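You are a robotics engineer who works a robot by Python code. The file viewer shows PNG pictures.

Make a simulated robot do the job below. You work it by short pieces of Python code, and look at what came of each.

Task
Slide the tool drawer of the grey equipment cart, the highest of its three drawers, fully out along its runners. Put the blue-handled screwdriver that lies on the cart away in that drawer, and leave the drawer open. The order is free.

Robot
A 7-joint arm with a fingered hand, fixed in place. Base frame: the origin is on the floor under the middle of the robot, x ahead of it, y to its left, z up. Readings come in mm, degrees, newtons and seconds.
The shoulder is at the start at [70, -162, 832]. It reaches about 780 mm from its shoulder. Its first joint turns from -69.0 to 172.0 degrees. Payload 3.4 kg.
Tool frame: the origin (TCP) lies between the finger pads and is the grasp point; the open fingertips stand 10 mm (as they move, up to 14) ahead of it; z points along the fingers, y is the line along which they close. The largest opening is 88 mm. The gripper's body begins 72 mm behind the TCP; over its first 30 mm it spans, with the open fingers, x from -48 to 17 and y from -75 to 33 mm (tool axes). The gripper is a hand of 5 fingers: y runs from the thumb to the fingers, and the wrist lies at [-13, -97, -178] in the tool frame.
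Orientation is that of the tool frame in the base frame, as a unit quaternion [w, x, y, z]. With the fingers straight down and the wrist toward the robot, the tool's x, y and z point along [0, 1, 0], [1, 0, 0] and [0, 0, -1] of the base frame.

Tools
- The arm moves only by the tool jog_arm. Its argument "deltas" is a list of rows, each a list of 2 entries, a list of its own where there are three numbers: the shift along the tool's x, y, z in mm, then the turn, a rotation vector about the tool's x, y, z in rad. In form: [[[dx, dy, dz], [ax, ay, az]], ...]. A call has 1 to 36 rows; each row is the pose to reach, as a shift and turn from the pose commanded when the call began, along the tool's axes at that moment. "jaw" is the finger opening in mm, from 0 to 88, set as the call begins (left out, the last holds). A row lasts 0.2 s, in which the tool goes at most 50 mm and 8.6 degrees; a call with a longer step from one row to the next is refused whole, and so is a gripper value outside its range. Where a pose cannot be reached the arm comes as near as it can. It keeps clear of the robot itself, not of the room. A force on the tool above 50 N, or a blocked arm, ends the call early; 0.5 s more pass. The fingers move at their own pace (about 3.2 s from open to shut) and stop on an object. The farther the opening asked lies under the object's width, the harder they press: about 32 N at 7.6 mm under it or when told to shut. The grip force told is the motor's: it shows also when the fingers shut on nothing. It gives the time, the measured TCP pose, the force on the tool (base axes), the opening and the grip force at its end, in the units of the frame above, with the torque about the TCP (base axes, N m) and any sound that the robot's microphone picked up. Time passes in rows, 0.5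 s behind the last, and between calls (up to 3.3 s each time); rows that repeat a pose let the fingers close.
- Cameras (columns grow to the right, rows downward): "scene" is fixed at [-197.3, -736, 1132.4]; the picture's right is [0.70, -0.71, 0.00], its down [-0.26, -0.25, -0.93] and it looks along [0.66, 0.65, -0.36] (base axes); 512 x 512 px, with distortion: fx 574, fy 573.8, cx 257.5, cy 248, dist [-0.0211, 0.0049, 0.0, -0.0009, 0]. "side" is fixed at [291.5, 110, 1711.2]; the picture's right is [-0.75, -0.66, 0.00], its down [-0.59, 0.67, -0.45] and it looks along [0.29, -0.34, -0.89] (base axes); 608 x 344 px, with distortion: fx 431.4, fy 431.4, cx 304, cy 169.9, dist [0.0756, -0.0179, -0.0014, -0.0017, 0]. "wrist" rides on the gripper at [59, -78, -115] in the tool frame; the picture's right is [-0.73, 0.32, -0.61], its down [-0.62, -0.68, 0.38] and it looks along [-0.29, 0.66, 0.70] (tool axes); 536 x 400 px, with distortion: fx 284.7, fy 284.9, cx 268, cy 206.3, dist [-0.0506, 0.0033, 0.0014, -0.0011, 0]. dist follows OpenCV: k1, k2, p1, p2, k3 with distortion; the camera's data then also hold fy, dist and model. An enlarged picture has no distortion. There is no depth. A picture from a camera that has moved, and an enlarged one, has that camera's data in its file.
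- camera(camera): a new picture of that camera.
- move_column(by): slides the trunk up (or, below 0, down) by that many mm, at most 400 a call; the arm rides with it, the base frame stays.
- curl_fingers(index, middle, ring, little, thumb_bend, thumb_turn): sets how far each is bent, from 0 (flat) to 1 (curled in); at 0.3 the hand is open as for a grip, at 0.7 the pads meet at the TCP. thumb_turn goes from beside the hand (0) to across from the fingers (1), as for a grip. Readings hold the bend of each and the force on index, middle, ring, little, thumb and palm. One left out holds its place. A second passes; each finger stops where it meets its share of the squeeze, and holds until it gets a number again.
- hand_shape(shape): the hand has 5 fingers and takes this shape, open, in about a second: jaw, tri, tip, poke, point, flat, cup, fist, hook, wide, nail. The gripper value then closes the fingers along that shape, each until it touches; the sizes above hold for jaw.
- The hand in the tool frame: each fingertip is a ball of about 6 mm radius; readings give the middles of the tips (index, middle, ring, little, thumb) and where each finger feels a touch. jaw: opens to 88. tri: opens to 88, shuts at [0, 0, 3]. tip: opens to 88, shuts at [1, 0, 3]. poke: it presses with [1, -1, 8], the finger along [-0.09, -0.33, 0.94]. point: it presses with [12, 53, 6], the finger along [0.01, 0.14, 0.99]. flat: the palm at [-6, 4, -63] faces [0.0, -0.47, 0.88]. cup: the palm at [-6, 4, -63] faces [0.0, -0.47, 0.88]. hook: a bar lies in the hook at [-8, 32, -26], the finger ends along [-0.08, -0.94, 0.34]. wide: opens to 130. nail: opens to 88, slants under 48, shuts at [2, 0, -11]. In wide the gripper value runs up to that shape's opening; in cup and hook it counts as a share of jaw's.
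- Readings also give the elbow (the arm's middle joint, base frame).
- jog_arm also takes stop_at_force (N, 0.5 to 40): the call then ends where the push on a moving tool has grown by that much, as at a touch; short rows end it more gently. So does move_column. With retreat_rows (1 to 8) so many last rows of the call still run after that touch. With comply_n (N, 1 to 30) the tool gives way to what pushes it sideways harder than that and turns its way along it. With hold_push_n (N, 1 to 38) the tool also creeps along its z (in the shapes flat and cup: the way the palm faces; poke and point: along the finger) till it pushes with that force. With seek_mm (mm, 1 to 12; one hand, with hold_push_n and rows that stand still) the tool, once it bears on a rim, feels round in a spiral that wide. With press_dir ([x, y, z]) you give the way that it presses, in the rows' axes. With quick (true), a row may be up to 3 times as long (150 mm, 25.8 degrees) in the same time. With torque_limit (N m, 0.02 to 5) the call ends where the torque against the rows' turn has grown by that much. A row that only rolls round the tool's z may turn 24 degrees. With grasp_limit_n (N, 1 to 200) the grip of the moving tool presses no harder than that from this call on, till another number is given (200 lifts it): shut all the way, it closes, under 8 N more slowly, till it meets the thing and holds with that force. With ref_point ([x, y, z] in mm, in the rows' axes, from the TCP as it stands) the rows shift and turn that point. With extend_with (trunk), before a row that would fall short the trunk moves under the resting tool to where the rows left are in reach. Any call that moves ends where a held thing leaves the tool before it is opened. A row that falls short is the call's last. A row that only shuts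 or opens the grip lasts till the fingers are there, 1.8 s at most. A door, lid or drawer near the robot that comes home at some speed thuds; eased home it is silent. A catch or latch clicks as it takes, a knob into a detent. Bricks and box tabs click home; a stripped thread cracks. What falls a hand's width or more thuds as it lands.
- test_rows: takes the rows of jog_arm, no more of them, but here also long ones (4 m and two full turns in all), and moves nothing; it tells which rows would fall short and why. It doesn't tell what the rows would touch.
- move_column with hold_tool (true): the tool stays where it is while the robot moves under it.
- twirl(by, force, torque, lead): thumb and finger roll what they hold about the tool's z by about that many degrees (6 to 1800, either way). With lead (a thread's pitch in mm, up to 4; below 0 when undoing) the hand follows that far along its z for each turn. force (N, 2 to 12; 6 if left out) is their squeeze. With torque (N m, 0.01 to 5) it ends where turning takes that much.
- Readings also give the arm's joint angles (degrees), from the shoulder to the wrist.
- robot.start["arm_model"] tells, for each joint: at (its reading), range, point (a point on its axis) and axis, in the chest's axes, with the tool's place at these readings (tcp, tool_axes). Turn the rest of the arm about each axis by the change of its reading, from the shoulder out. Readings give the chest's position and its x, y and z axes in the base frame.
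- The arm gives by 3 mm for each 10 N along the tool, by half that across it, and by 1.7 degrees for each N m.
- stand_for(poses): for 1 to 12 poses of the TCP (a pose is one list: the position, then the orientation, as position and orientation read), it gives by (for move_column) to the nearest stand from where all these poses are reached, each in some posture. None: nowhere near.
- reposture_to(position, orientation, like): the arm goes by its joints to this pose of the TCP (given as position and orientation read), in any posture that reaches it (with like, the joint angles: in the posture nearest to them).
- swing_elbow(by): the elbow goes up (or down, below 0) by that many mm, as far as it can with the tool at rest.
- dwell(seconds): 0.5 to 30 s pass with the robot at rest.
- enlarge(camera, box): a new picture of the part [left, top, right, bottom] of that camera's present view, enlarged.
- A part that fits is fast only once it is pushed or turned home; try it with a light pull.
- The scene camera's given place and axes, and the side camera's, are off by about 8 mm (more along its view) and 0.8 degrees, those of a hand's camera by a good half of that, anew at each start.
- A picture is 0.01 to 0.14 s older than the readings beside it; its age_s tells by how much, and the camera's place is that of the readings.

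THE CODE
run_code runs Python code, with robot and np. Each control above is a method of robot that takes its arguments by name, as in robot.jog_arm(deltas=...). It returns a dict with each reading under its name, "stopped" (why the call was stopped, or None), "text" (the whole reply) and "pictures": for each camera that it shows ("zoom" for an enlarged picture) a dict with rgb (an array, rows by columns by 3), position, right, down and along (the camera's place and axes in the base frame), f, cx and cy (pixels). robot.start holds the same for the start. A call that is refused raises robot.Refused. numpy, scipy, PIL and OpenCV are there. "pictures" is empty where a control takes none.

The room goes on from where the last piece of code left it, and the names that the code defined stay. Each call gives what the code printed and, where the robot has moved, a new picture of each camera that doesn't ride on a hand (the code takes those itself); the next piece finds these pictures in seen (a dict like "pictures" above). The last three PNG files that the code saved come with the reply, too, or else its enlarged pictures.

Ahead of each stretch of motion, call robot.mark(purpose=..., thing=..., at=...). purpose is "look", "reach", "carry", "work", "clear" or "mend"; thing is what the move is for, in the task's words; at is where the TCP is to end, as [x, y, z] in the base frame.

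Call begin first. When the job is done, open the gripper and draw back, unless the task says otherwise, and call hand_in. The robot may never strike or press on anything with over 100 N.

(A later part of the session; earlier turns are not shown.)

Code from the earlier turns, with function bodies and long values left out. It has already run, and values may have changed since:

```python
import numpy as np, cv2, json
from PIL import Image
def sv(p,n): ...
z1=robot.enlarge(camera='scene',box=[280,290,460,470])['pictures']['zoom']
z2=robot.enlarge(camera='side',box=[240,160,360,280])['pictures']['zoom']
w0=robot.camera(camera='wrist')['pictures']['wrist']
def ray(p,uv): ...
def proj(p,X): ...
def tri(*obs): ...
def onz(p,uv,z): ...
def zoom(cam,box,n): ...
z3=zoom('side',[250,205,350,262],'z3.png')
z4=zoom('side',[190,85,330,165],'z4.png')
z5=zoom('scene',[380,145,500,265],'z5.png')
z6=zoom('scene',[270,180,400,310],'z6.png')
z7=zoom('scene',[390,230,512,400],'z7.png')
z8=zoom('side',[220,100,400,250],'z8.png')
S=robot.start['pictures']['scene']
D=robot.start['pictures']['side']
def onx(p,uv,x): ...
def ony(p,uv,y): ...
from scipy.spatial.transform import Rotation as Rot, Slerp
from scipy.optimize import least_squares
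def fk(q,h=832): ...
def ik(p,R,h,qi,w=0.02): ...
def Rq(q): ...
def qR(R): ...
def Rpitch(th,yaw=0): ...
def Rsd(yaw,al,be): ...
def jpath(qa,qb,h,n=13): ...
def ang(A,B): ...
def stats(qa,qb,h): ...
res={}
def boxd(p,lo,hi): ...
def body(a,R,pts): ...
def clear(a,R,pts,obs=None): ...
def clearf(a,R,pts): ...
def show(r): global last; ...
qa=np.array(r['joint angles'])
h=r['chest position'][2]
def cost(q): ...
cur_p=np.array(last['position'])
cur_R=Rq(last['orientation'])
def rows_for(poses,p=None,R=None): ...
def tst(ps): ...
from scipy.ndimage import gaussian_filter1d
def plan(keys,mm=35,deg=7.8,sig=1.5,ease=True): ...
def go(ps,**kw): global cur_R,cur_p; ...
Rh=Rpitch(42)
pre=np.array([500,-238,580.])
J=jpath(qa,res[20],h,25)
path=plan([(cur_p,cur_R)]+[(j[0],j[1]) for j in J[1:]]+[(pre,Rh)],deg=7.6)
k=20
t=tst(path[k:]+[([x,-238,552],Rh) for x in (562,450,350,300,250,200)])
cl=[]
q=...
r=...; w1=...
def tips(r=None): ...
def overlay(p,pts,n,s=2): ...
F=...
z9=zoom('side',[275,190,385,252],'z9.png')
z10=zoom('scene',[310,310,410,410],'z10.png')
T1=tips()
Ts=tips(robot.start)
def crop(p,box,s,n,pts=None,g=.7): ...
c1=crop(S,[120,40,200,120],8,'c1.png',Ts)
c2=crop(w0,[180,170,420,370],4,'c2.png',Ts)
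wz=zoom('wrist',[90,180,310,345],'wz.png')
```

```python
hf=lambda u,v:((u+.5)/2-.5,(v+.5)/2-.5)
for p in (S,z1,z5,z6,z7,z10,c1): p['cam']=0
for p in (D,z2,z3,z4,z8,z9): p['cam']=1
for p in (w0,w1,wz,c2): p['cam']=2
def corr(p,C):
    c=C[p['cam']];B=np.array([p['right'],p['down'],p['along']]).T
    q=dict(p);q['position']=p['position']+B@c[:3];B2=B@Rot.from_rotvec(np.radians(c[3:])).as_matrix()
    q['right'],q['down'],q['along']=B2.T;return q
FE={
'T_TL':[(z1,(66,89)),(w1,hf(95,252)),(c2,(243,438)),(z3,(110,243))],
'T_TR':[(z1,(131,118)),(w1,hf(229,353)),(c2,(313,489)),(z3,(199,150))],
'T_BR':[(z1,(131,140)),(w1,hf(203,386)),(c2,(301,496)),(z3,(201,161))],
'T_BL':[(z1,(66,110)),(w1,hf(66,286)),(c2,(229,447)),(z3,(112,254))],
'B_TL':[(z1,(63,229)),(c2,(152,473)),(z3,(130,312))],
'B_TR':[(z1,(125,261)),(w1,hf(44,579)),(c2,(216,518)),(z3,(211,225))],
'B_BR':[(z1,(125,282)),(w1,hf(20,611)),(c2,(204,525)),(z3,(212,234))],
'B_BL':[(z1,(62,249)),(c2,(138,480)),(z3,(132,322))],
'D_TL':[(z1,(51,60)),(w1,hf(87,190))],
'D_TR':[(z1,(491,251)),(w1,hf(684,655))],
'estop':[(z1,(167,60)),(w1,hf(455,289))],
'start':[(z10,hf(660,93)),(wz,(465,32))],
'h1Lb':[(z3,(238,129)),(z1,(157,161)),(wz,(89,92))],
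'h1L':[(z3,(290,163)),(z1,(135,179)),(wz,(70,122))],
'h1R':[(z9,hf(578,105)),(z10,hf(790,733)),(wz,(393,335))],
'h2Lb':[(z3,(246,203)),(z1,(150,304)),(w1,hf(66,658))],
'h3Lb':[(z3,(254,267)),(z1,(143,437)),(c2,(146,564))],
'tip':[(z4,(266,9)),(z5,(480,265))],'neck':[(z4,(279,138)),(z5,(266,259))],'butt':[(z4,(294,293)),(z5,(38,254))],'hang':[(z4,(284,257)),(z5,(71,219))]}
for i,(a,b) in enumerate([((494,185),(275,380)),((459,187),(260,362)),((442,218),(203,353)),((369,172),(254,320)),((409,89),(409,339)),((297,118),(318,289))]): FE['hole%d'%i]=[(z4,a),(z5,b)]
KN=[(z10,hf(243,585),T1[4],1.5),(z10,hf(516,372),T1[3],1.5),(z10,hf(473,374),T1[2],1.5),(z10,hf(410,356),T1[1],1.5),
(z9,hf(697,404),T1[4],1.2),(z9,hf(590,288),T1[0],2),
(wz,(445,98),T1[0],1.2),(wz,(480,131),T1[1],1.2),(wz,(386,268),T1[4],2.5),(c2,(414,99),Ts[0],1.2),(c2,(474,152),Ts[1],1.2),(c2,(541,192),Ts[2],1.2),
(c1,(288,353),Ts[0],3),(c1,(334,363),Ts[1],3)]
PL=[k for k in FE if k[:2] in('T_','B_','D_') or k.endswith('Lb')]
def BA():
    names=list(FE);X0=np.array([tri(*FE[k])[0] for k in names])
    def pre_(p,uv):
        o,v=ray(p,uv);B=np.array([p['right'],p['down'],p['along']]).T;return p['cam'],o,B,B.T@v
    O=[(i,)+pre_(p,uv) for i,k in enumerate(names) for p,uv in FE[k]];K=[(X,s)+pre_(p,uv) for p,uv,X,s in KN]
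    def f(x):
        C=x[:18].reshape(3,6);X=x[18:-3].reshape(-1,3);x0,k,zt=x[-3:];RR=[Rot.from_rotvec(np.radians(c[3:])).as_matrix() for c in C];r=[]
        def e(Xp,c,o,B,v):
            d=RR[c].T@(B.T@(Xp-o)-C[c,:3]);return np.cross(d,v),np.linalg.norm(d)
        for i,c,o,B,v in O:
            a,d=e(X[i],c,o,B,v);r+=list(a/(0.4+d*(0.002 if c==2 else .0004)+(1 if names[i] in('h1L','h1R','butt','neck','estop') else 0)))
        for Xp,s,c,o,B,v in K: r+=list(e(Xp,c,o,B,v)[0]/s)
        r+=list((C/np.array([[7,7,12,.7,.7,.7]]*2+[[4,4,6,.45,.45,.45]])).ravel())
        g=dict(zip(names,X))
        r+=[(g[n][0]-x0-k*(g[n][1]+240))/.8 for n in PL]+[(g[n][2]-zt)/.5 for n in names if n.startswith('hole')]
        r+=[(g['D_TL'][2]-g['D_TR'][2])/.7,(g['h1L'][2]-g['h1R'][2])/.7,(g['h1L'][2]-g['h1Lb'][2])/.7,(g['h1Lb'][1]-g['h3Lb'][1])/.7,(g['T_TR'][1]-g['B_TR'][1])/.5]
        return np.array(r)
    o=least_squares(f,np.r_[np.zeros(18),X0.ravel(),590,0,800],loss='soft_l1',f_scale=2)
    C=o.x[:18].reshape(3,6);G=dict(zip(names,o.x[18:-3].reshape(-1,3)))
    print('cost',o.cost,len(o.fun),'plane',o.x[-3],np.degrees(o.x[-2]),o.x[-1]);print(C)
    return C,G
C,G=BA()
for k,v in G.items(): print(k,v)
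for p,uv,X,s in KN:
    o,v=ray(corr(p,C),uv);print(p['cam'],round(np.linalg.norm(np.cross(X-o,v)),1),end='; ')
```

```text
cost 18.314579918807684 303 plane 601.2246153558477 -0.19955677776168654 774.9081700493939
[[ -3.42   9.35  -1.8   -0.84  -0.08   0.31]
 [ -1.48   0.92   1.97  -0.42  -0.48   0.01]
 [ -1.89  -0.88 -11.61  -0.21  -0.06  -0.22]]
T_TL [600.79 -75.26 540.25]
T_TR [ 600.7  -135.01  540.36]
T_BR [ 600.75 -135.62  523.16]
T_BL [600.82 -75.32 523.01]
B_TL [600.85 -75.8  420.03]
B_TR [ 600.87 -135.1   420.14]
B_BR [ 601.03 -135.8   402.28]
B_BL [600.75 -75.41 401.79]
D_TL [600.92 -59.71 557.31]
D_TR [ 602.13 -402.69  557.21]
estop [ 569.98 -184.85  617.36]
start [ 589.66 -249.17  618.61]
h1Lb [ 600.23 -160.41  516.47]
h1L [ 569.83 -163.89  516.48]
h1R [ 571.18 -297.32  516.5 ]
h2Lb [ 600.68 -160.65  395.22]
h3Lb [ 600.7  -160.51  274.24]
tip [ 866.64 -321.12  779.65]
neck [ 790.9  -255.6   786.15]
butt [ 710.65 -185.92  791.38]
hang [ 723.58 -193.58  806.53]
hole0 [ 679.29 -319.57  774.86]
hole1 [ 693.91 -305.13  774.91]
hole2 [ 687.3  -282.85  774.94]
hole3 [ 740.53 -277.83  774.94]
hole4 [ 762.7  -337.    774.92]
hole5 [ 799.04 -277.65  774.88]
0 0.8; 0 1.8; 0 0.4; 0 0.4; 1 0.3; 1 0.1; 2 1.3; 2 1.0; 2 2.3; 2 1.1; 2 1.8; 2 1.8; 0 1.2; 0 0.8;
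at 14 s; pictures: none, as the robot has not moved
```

```python
bar=np.array([567,-228,516.5])
tgt=bar-30*Rh[:,2]
robot.mark(purpose='reach',thing='tool drawer handle',at=bar.tolist())
r=go(plan([(cur_p,cur_R),(tgt,Rh)],mm=20))
T2=tips()
w2=robot.camera(camera='wrist')['pictures']['wrist'];w2['cam']=2
GP=np.array(list(G.values()))[:17]
overlay(corr(w2,C),np.r_[GP,T2],'o1.png')
z11=zoom('side',[275,190,385,252],'z9.png');z11['cam']=1;overlay(corr(z11,C),np.r_[GP,T2],'z9.png')
z12=zoom('scene',[310,310,410,410],'z10.png');z12['cam']=0;overlay(corr(z12,C),np.r_[GP,T2],'z10.png')
```

```text
stopped None
time 14.9
position [545.2, -226.9, 535.1]
orientation [0.286, 0.645, 0.647, 0.289]
contact_force [0.1, 0.6, 0.2]
torque [0.01, -0.01, -0.01]
opening 34.9
gripper_force 0.0
finger forces [0.0, 0.0, 0.0, 0.1, 0.1, 0.0]
joint angles [42.0, 44.3, -100.3, 78.1, 119.5, 61.2, -38.4]
elbow [227.9, -357.5, 786.6]
chest position [0.8, -0.5, 966.8]
joints allow a turn about the tool's z of [140.0, -120.0]
err [ 0.49  1.1  -1.47] 0.29
at 15 s; pictures: scene, side, o1.png, z9.png, z10.png
```

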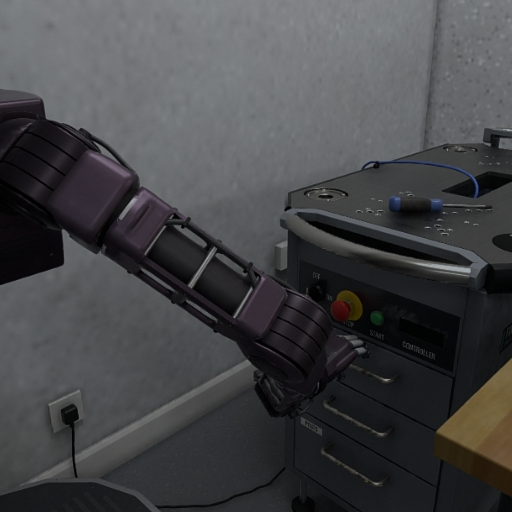

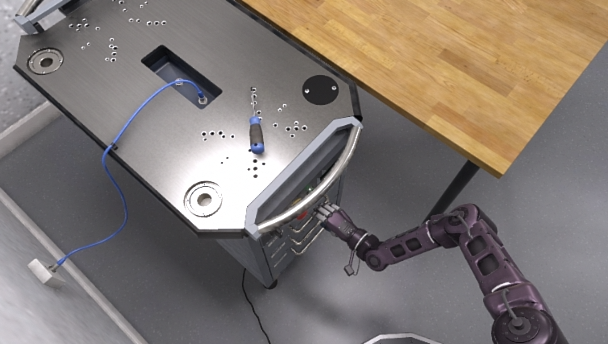

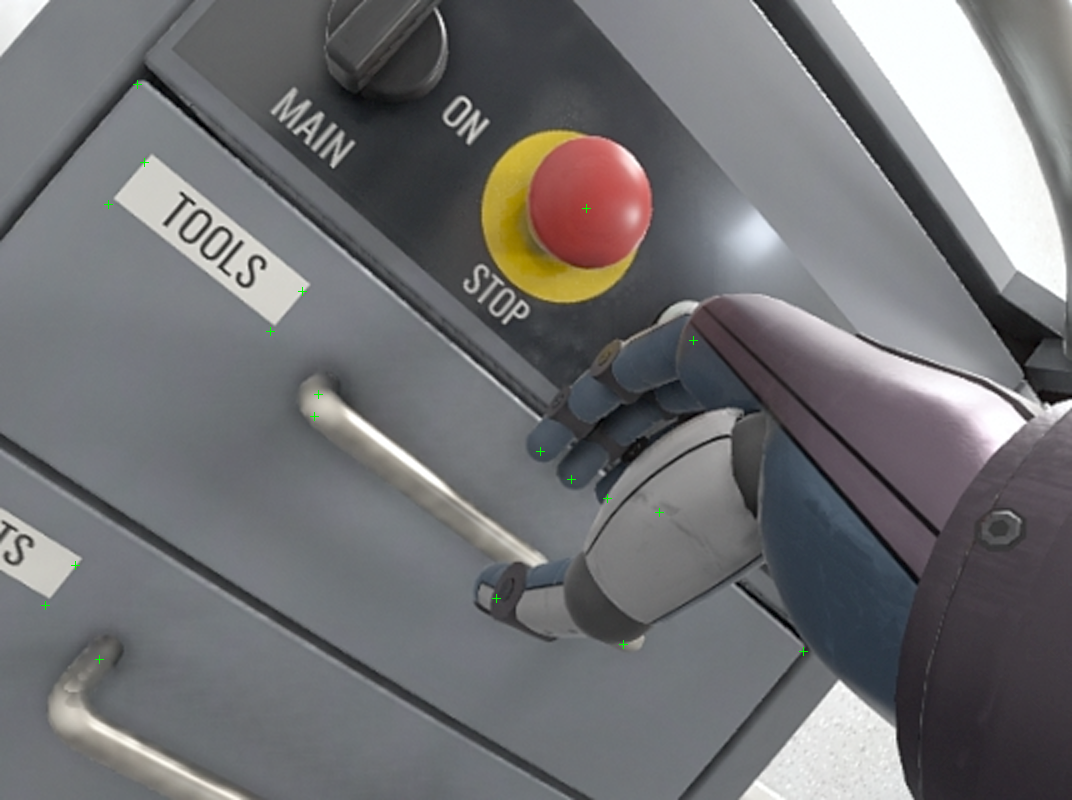

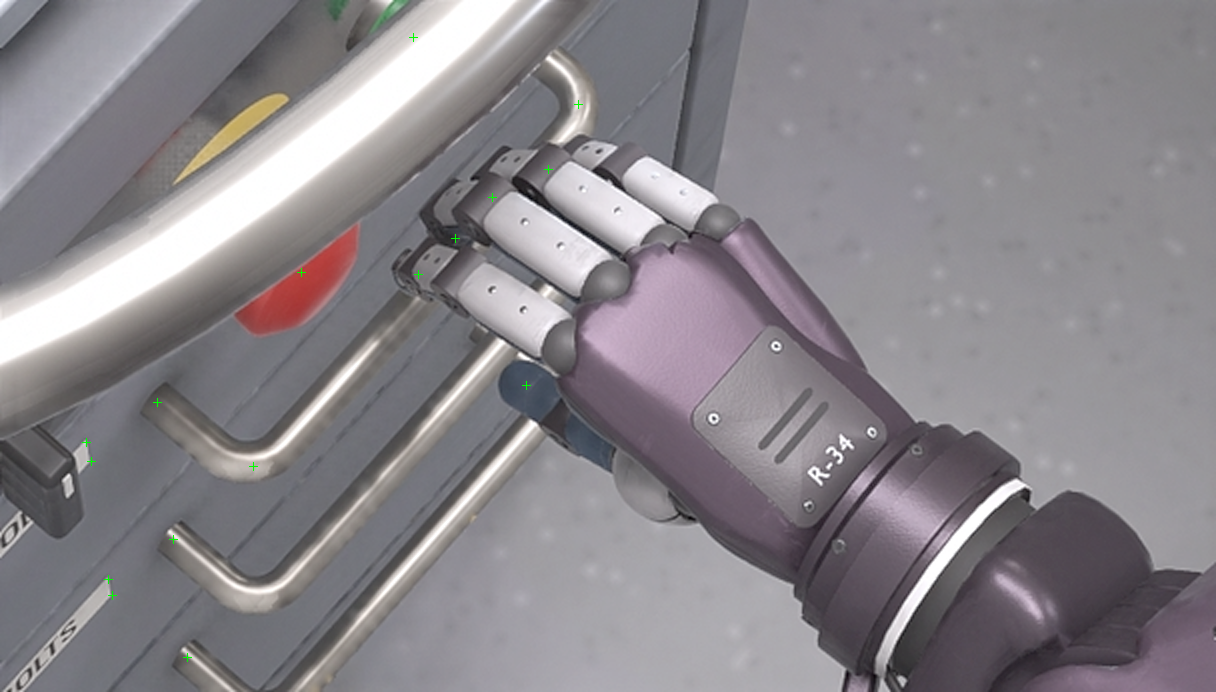

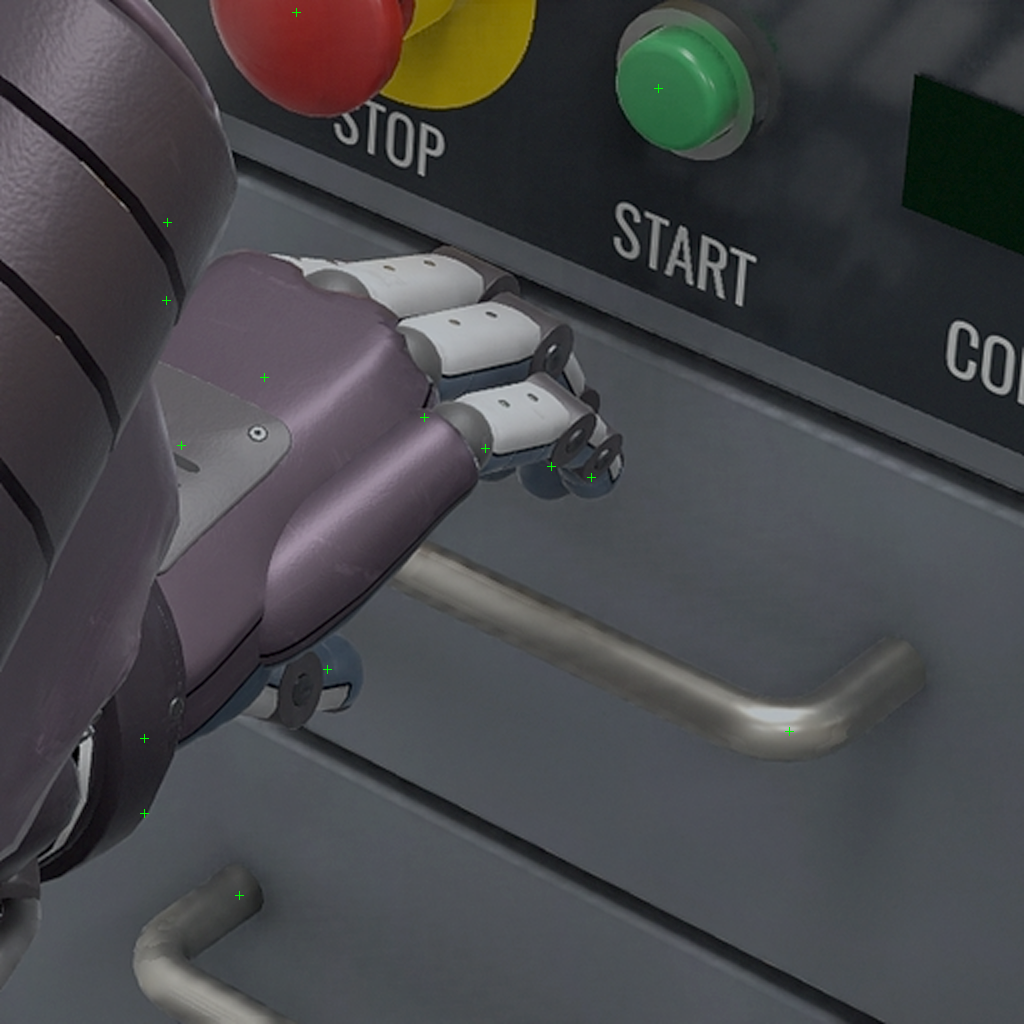

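```python
for k,uv in dict(T_TL=(151,154),T_TR=(310,285),T_BR=(276,326),T_BL=(114,198),B_TR=(82,558),B_BR=(52,599),D_TL=(142,80),D_TR=(803,652),estop=(591,201)).items(): FE[k].append((w2,hf(*uv)))
KN+= [(z12,hf(331,668),T2[4],1.5),(z12,hf(591,468),T2[3],1.5),(z12,hf(550,467),T2[2],1.5),(z11,hf(525,386),T2[4],1.2)]
C,G=BA();print({k:G[k] for k in('h1L','h1R','h1Lb','neck','butt','tip')})
zb=(G['h1L'][2]+G['h1R'][2])/2
b1=onz(corr(z9,C),hf(340,388),zb);b2=onz(corr(z9,C),hf(540,168),zb);print(b1,b2)
bar=np.array([(b1[0]+b2[0])/2,-227,zb]);print(bar)
assert np.linalg.norm(bar-[567,-227,516.5])<6
grip=bar+2*Rh[:,2]
robot.mark(purpose='reach',thing='tool drawer handle',at=grip.tolist())
r=go(plan([(cur_p,cur_R),(grip,Rh)],mm=10),jaw=28,stop_at_force=6)
if r['stopped'] is None:
    r=go([(cur_p,cur_R)]*2,jaw=0)
    print(r['text'])
w3=robot.camera(camera='wrist')['pictures']['wrist'];w3['cam']=2;overlay(corr(w3,C),tips(),'o1.png')
z13=zoom('scene',[310,310,410,410],'z10.png')
```

```text
cost 34.21021523284642 342 plane 600.6239547889105 -0.1544114936895193 774.8555517959063
[[ -4.56  15.37   0.9   -0.53   0.02   0.32]
 [ -1.57   1.64   6.1   -0.38  -0.42   0.18]
 [ -2.83  -0.84 -10.69  -0.25   0.15  -0.19]]
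{'h1L': array([ 569.53, -164.43,  517.26]), 'h1R': array([ 570.58, -297.27,  517.23]), 'h1Lb': array([ 599.79, -161.04,  517.3 ]), 'neck': array([ 789.17, -256.55,  786.46]), 'butt': array([ 709.47, -186.91,  791.54]), 'tip': array([ 864.36, -322.02,  780.13])}
[ 566.31 -195.39  517.25] [ 566.44 -276.79  517.25]
[ 566.38 -227.    517.25]
stopped None
time 16.6
position [567.8, -227.6, 518.7]
orientation [0.287, 0.649, 0.645, 0.284]
contact_force [-0.4, -0.1, -0.8]
torque [0.0, -0.01, -0.02]
opening 27.9
gripper_force 0.1
finger forces [0.0, 0.0, 0.0, 0.0, 0.1, 0.0]
joint angles [41.9, 39.0, -99.6, 67.4, 118.3, 57.8, -33.9]
elbow [239.8, -334.7, 772.1]
chest position [0.8, -0.5, 966.8]
joints allow a turn about the tool's z of [290.0, -140.0]
err [-0.06 -0.6   2.79] 0.56
stopped None
time 18.9
position [568.6, -226.2, 516.4]
orientation [0.294, 0.645, 0.647, 0.28]
contact_force [3.5, 0.9, -0.3]
torque [-0.43, 0.01, 0.03]
opening 1.9
gripper_force 31.7
finger forces [13.9, 8.7, 4.4, 9.1, 28.8, 0.0]
joint angles [41.9, 38.7, -99.7, 66.9, 118.0, 58.1, -34.3]
elbow [240.7, -334.8, 770.5]
chest position [2.3, -2.1, 967.1]
mean force [1.62, 0.26, 0.23]
touch [[4.6, 3.8, 1.2], [-8.8, 3.8, 1.9], [-22.0, 5.3, -1.3], [-40.2, 4.7, -4.4], [-0.3, -4.5, -0.1]]
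joints allow a turn about the tool's z of [290.0, -140.0]
err [ 0.8  1.4 -2.3] 1.06
time: 18.9
position: [568.6, -226.2, 516.4]
orientation: [0.294, 0.645, 0.647, 0.28]
contact_force: [3.5, 0.9, -0.3]
mean force: [1.62, 0.26, 0.23]
torque: [-0.43, 0.01, 0.03]
opening: 1.9
gripper_force: 31.7
shape: jaw
bend: [0.7, 0.69, 0.69, 0.7, 0.68, 1.0]
finger forces: [13.9, 8.7, 4.4, 9.1, 28.8, 0.0]
fingertips: [[4.8, 7.2, 3.0], [-8.4, 5.7, 3.7], [-22.8, 7.9, 0.3], [-37.2, 5.3, -9.7], [-0.1, -8.3, 2.0]]
touch: [[4.6, 3.8, 1.2], [-8.8, 3.8, 1.9], [-22.0, 5.3, -1.3], [-40.2, 4.7, -4.4], [-0.3, -4.5, -0.1]]
joint angles: [41.9, 38.7, -99.7, 66.9, 118.0, 58.1, -34.3]
elbow: [240.7, -334.8, 770.5]
joints allow a turn about the tool's z of: [290.0, -140.0]
trunk travel left (down, up): [-453.0, 487.0]
chest position: [2.3, -2.1, 967.1]
chest axes: [[1.0, 0.0002, -0.0014], [-0.0002, 1.0, 0.0016], [0.0014, -0.0016, 1.0]]
at 19 s; pictures: scene, side, o1.png, z10.png
```

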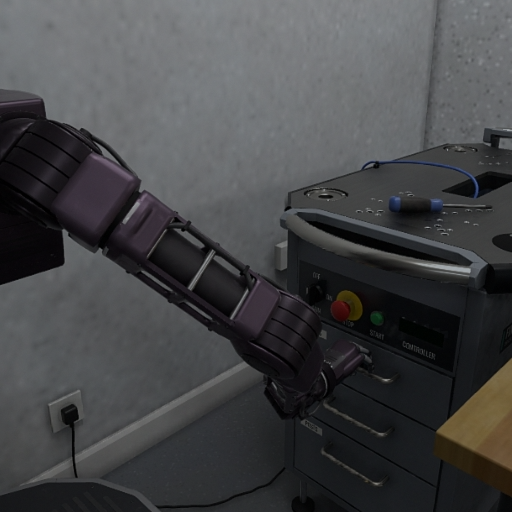

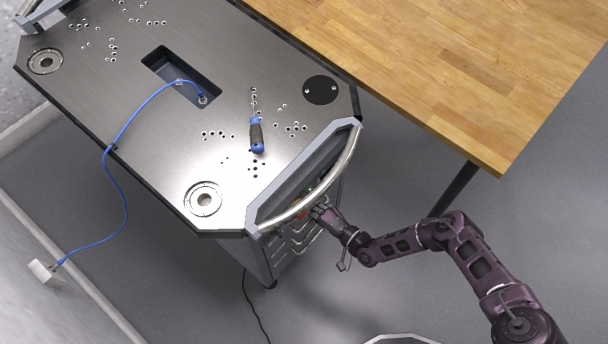

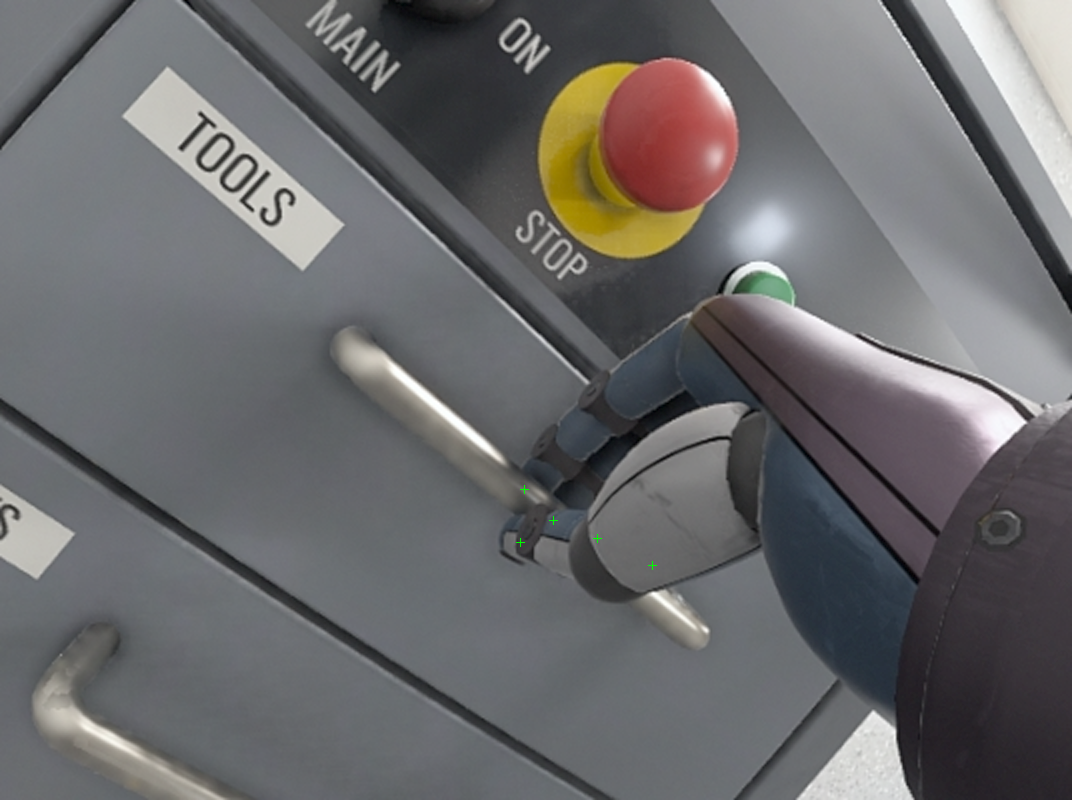

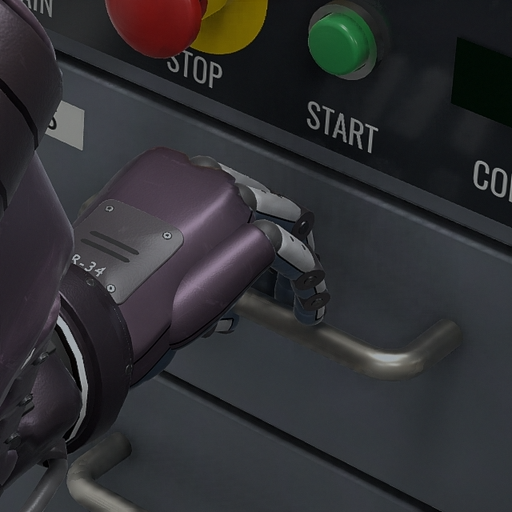

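```python
g0=cur_p.copy();cur_R=Rh
for L in (400,360,320,280):
    ps=[(g0+np.array([-d,0,0]),Rh) for d in np.linspace(0,L,37)[1:]]
    t=tst(ps);print(L,t)
    if t.startswith('every'): break
robot.mark(purpose='work',thing='tool drawer',at=ps[-1][0].tolist())
r=go(ps,stop_at_force=20,comply_n=6);print(r['text'])
print('travel',g0-cur_p)
w4=robot.camera(camera='wrist')['pictures']['wrist'];w4['cam']=2;sv(w4,'w4.png')
```

```text
400 every row is in reach
stopped stopped in row 30: the force on the tool changed by as much as was asked; the commanded pose now lies on the row's line, as far along as the tool got
time 32.4
position [257.9, -226.5, 515.3]
orientation [0.296, 0.641, 0.651, 0.279]
contact_force [7.2, 0.8, -0.8]
torque [-0.28, -0.01, 0.11]
opening 0.7
gripper_force 32.8
finger forces [13.6, 8.7, 4.9, 5.4, 29.3, 0.1]
joint angles [-12.0, 54.8, -74.7, 100.2, 87.6, 79.9, -46.2]
elbow [34.2, -396.1, 766.9]
chest position [0.1, -1.0, 966.6]
touch [[3.9, 5.1, 0.8], [-12.2, 4.7, 1.9], [-22.2, 7.7, -1.3], [-38.7, 4.8, -4.8], [-0.3, -3.8, -0.7]]
joints allow a turn about the tool's z of [140.0, -100.0]
stopped in row 30 the force on the tool changed by as much as was asked; the commanded pose now lies on the row's line, as far along as the tool got
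err [89.3 -0.3 -1.1] 1.6
time: 32.4
position: [257.9, -226.5, 515.3]
orientation: [0.296, 0.641, 0.651, 0.279]
contact_force: [7.2, 0.8, -0.8]
torque: [-0.28, -0.01, 0.11]
opening: 0.7
gripper_force: 32.8
shape: jaw
bend: [0.7, 0.68, 0.67, 0.7, 0.68, 1.0]
finger forces: [13.6, 8.7, 4.9, 5.4, 29.3, 0.1]
fingertips: [[3.7, 8.0, 2.8], [-11.2, 7.0, 3.7], [-22.5, 8.8, -0.3], [-36.0, 6.1, -10.0], [0.2, -7.2, 2.0]]
touch: [[3.9, 5.1, 0.8], [-12.2, 4.7, 1.9], [-22.2, 7.7, -1.3], [-38.7, 4.8, -4.8], [-0.3, -3.8, -0.7]]
joint angles: [-12.0, 54.8, -74.7, 100.2, 87.6, 79.9, -46.2]
elbow: [34.2, -396.1, 766.9]
joints allow a turn about the tool's z of: [140.0, -100.0]
trunk travel left (down, up): [-453.0, 487.0]
chest position: [0.1, -1.0, 966.6]
chest axes: [[1.0, -0.0005, -0.0004], [0.0005, 1.0, 0.0021], [0.0004, -0.0021, 1.0]]
stopped in row 30: the force on the tool changed by as much as was asked; the commanded pose now lies on the row's line, as far along as the tool got
travel [310.7   0.3   1.1]
at 32 s; pictures: scene, side, w4.png
```

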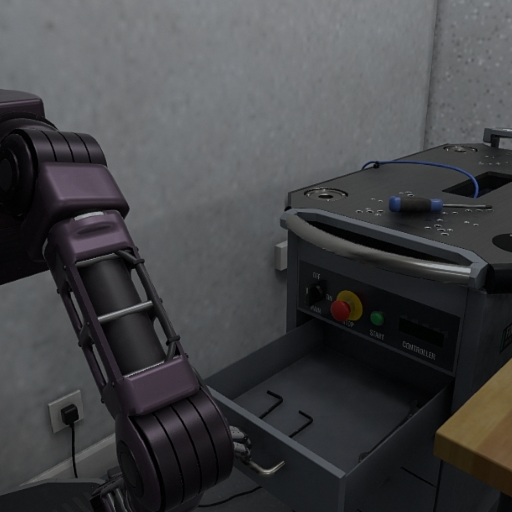

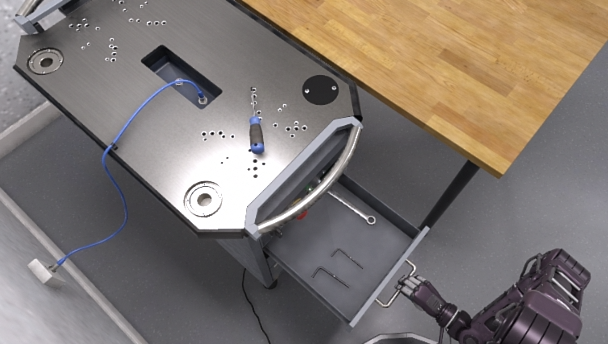

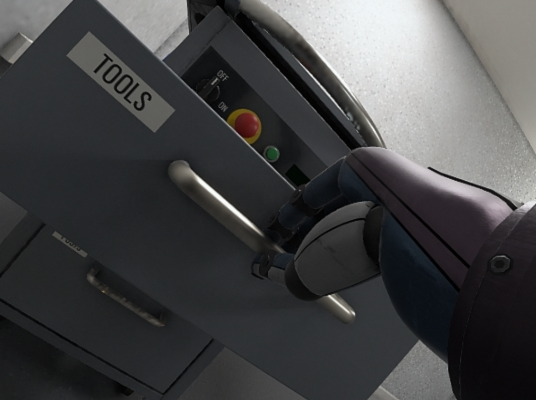

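```python
z14=zoom('scene',[190,290,470,512],'z14.png');z14['cam']=0
z15=zoom('side',[230,170,450,335],'z15.png');z15['cam']=1
z16=zoom('scene',[270,300,370,400],'z16.png');z16['cam']=0
overlay(z14,np.zeros((1,3))+[0,0,-5000],'z14.png');overlay(z15,np.zeros((1,3))+[0,0,-5000],'z15.png');overlay(z16,np.zeros((1,3))+[0,0,-5000],'z16.png')
```

```text
at 32 s; pictures: z14.png, z15.png, z16.png
```

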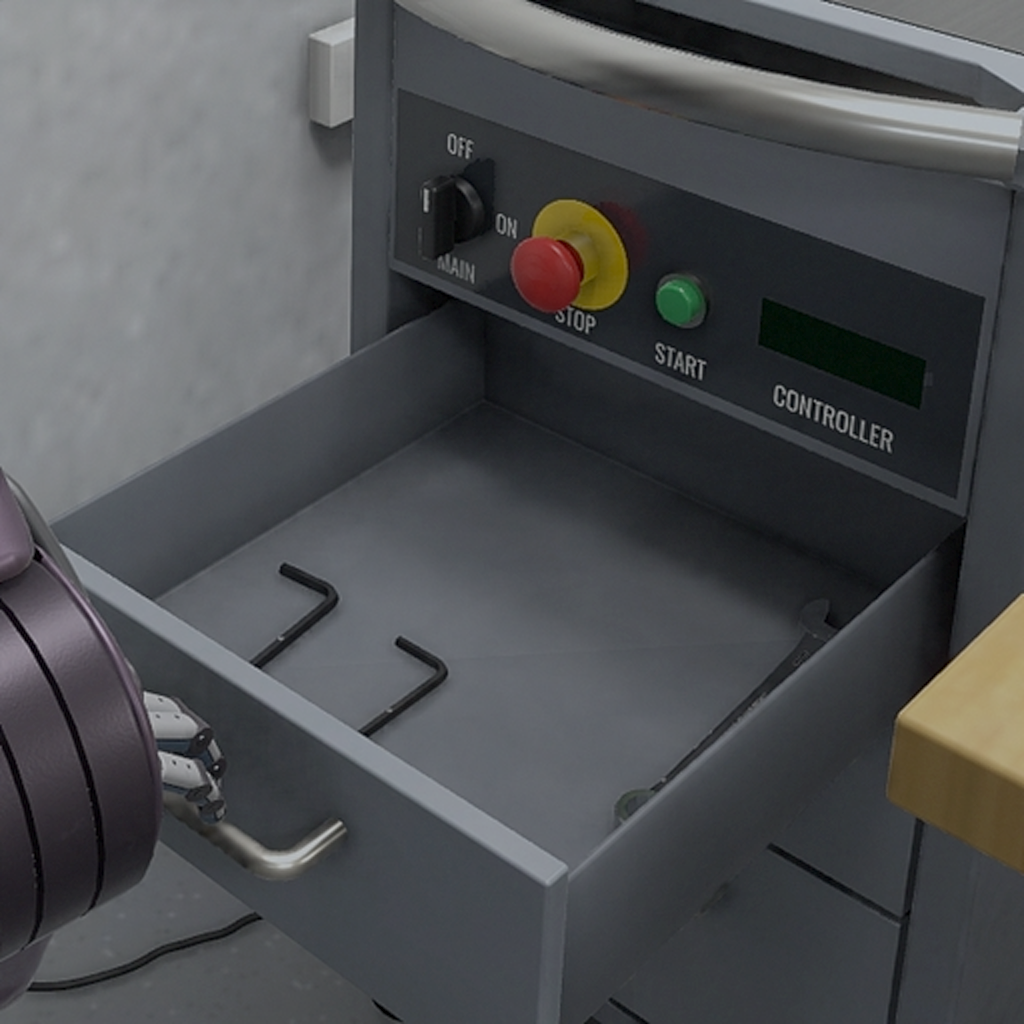

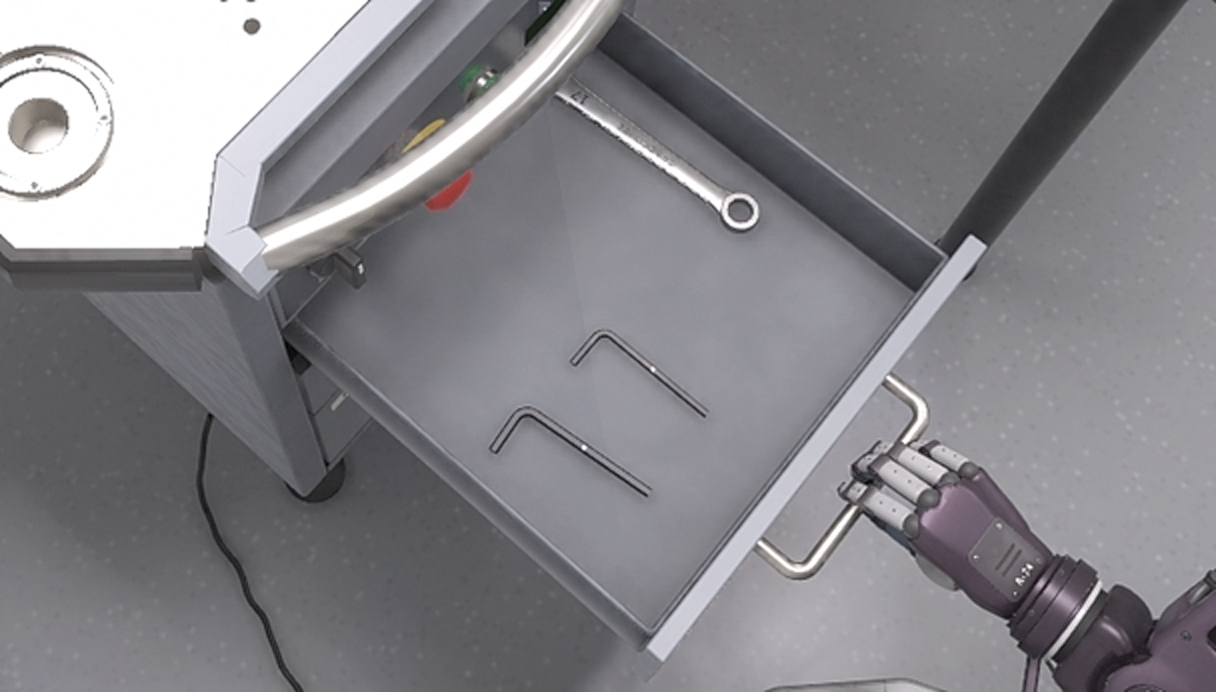

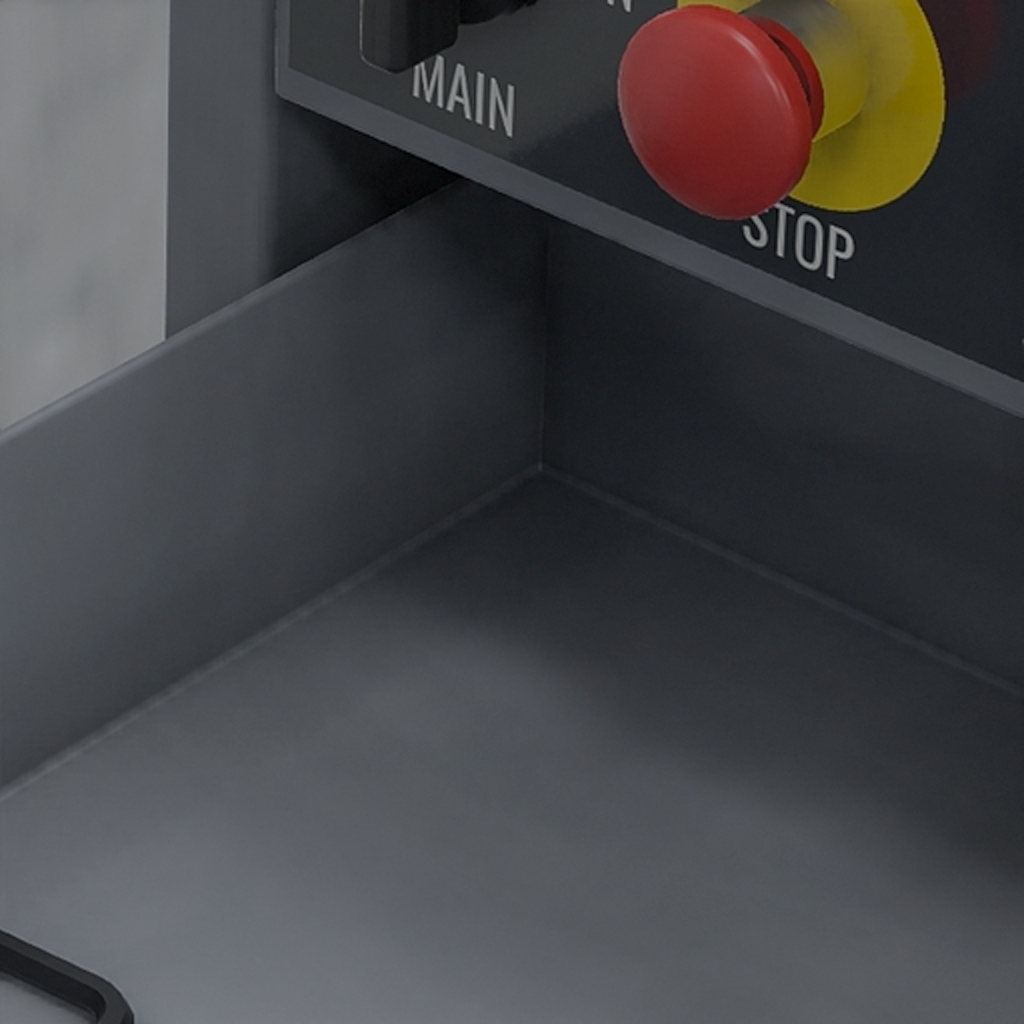

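```python
A14=corr(z14,C);A15=corr(z15,C)
for n,a,b in [('key1 end',(283,568),(494,451)),('key2 end',(400,641),(573,363)),('ring',(640,806),(740,211)),('front TR outer',(548,884),(986,247)),('h R base',(338,828),(888,383))]:
    print(n,tri((A14,hf(*a)),(A15,hf(*b))))
zf=447
for n,b in [('key1 tail',(648,493)),('key2 tail',(706,413)),('key2 bend',(603,332)),('key1 bend',(526,409)),('spanner',(565,92)),('floor R front',(915,292)),('floor R',(600,50))]: print(n,onz(A15,hf(*b),zf))
print('back left floor',onz(A14,hf(485,401),zf),'spanner head',onz(A14,hf(818,615),zf))
for b in [(290,325),(648,645),(945,258),(620,15)]: print('wall top',onz(A15,hf(*b),535))
print('wall h',ony(A14,hf(300,386),-70))
print({k:G[k] for k in('tip','neck','butt','hang')})
A4=corr(z4,C);A5=corr(z5,C)
for a,b in [((262,268),(322,268)),((258,225),(315,220)),((259,195),(308,192)),((260,172),(303,170)),((257,150),(303,150))]:
    pa,pb=onz(A4,a,790),onz(A4,b,790);print((pa+pb)/2,np.linalg.norm(pa-pb))
print('push',tri((corr(z8,C),(185,299)),(corr(z6,C),(72,160))),tri((corr(z8,C),(413,62)),(corr(z7,C),(343,138))),onz(corr(z8,C),(335,203),758))
print('table corner',tri((corr(S,C),(437,431)),(corr(D,C),(501,175))))
z17=zoom('side',[205,98,306,158],'z17.png');z17['cam']=1;overlay(corr(z17,C),[G[k] for k in('tip','neck','butt','hang','hole3','hole5')],'z17.png')
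z18=zoom('scene',[380,165,465,250],'z18.png');z18['cam']=0;overlay(corr(z18,C),[G[k] for k in('tip','neck','butt','hang','hole3','hole5')],'z18.png')
```

```text
key1 end (array([ 462.6, -106. ,  456.1]), [0.1, 0.1])
key2 end (array([ 460.8, -188.5,  454.7]), [0.1, 0.1])
ring (array([ 438.2, -348.4,  465.3]), [1.8, 1.8])
front TR outer (array([ 291.3, -401.2,  556.5]), [0.8, 0.8])
h R base (array([ 288.8, -299.3,  518.5]), [1.2, 1.2])
key1 tail [ 366.55 -154.61  447.  ]
key2 tail [ 370.21 -223.56  447.  ]
key2 bend [ 460.08 -221.37  447.  ]
key1 bend [ 465.87 -144.05  447.  ]
spanner [ 597.84 -345.76  447.  ]
floor R front [ 310.98 -389.52  447.  ]
floor R [ 599.9  -389.85  447.  ]
back left floor [679.33 -69.94 447.  ] spanner head [ 633.88 -322.97  447.  ]
wall top [606.81 -66.8  535.  ]
wall top [304.75 -64.75 535.  ]
wall top [ 308.13 -387.04  535.  ]
wall top [ 585.03 -385.49  535.  ]
wall h [513.9 -70.  529.2]
{'tip': array([ 864.36, -322.02,  780.13]), 'neck': array([ 789.17, -256.55,  786.46]), 'butt': array([ 709.47, -186.91,  791.54]), 'hang': array([ 722.32, -194.59,  806.65])}
[ 721.75 -197.86  790.  ] 33.71482537390636
[ 744.65 -217.21  790.  ] 32.42312337497036
[ 759.33 -229.97  790.  ] 28.067754705276435
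[ 770.74 -240.14  790.  ] 24.781632488547157
[ 781.37 -249.89  790.  ] 26.707791609108234
push (array([581.6, -51.2, 760.1]), [3.1, 3.1]) (array([ 581.4, -416. ,  759.1]), [2.9, 2.9]) [ 539.13 -231.03  758.  ]
table corner (array([ 239.9, -544.3,  744.8]), [0.2, 0.2])
at 32 s; pictures: z17.png, z18.png
```

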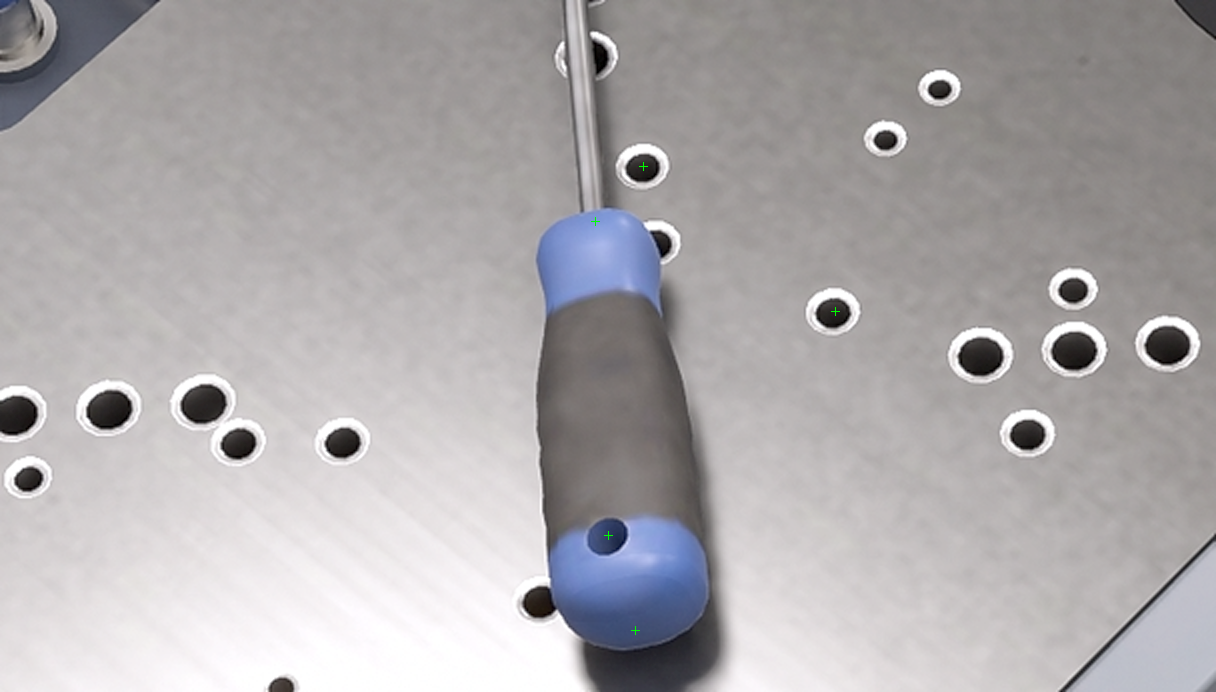

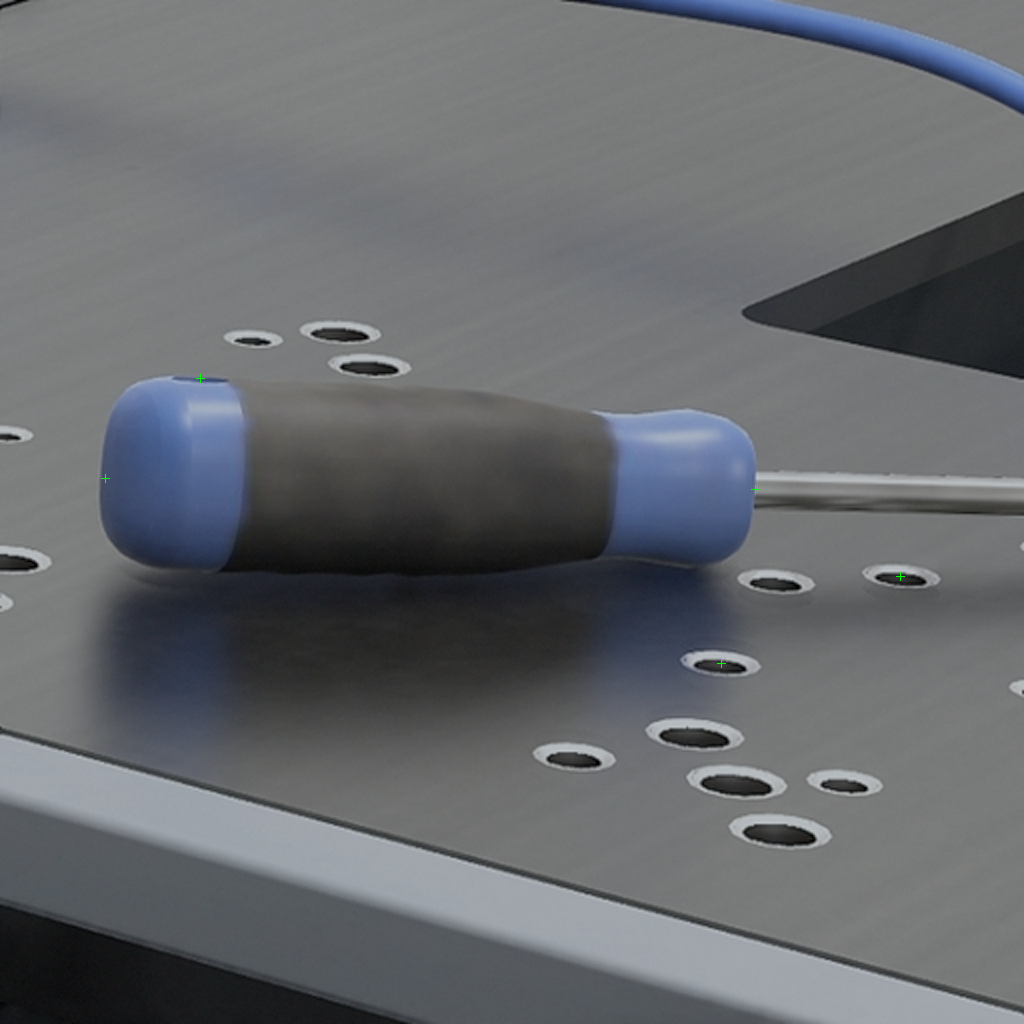

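```python
ax=G['tip']-G['butt'];ax/=np.linalg.norm(ax);sdyaw=np.degrees(np.arctan2(ax[1],ax[0]));print(sdyaw)
gp=G['butt']+43*ax;print(gp)
h=966.6
for yaw,al,be in [(48.9,10,22),(48.9,12,20),(46,10,20),(44,12,20),(44,10,18),(44,12,16),(48.9,10,25)]:
    R=Rsd(yaw,al,be);w=gp+R@np.array([-13,-97,-178])
    keys=[(cur_p,cur_R),(cur_p-38*Rh[:,2],Rh),([235,-227,620],Rpitch(52)),([430,-222,850],Rsd(25,al+8,be*.6)),(gp-60*R[:,2]+[-60,0,20],R),(gp-55*R[:,2],R)]
    ps=plan(keys,mm=42,sig=1)
    print(yaw,al,be,np.linalg.norm(w-[70,-162,h]).round(1),len(ps),tst(ps+[(gp,R),(gp+[5,0,-3],R)]))
```

```text
-41.09607307110709
[ 741.82 -215.14  789.16]
48.9 10 22 560.3 18 would fall short: row 5, 6, 7, 8, 9, 10, 11, 12, 13, 14, 15, 16, 17, 18, 19, 20 (row 5: joint 4 at its end (1 is at the shoulder); short by 33.0 mm and 3.0 degrees; another posture of the arm reaches the last pose; with extend_with the robot looks for a place from which the rows are in reach)
48.9 12 20 563.0 18 would fall short: row 5, 6, 7, 8, 9, 10, 11, 12, 13, 14, 15, 16, 17, 18, 19 (row 5: joint 4 at its end (1 is at the shoulder); short by 31.0 mm and 3.0 degrees; another posture of the arm reaches the last pose; with extend_with the robot looks for a place from which the rows are in reach)
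46 10 20 561.1 18 would fall short: row 5, 6, 7, 8, 9, 10, 11, 12, 13, 14, 15, 16, 17, 18, 19, 20 (row 5: joint 4 at its end (1 is at the shoulder); short by 33.0 mm and 3.0 degrees; another posture of the arm reaches the last pose; with extend_with the robot looks for a place from which the rows are in reach)
44 12 20 555.7 18 would fall short: row 5, 6, 7, 8, 9, 10, 11, 12, 13, 14, 15, 16, 17, 18, 19, 20 (row 5: joint 4 at its end (1 is at the shoulder); short by 31.0 mm and 3.0 degrees; another posture of the arm reaches the last pose; with extend_with the robot looks for a place from which the rows are in reach)
44 10 18 563.1 18 would fall short: row 5, 6, 7, 8, 9, 10, 11, 12, 13, 14, 15, 16, 17, 18, 19, 20 (row 5: joint 4 at its end (1 is at the shoulder); short by 34.0 mm and 3.0 degrees; another posture of the arm reaches the last pose; with extend_with the robot looks for a place from which the rows are in reach)
44 12 16 565.1 18 would fall short: row 5, 6, 7, 8, 9, 10, 11, 12, 13, 14, 15, 16, 17, 18, 19, 20 (row 5: joint 4 at its end (1 is at the shoulder); short by 31.0 mm and 3.0 degrees; another posture of the arm reaches the last pose; with extend_with the robot looks for a place from which the rows are in reach)
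48.9 10 25 553.1 18 would fall short: row 5, 6, 7, 8, 9, 10, 11, 12, 13, 14, 15, 16, 17, 18, 19, 20 (row 5: joint 4 at its end (1 is at the shoulder); short by 32.0 mm and 3.0 degrees; another posture of the arm reaches the last pose; with extend_with the robot looks for a place from which the rows are in reach)
at 32 s; pictures: scene, side
```

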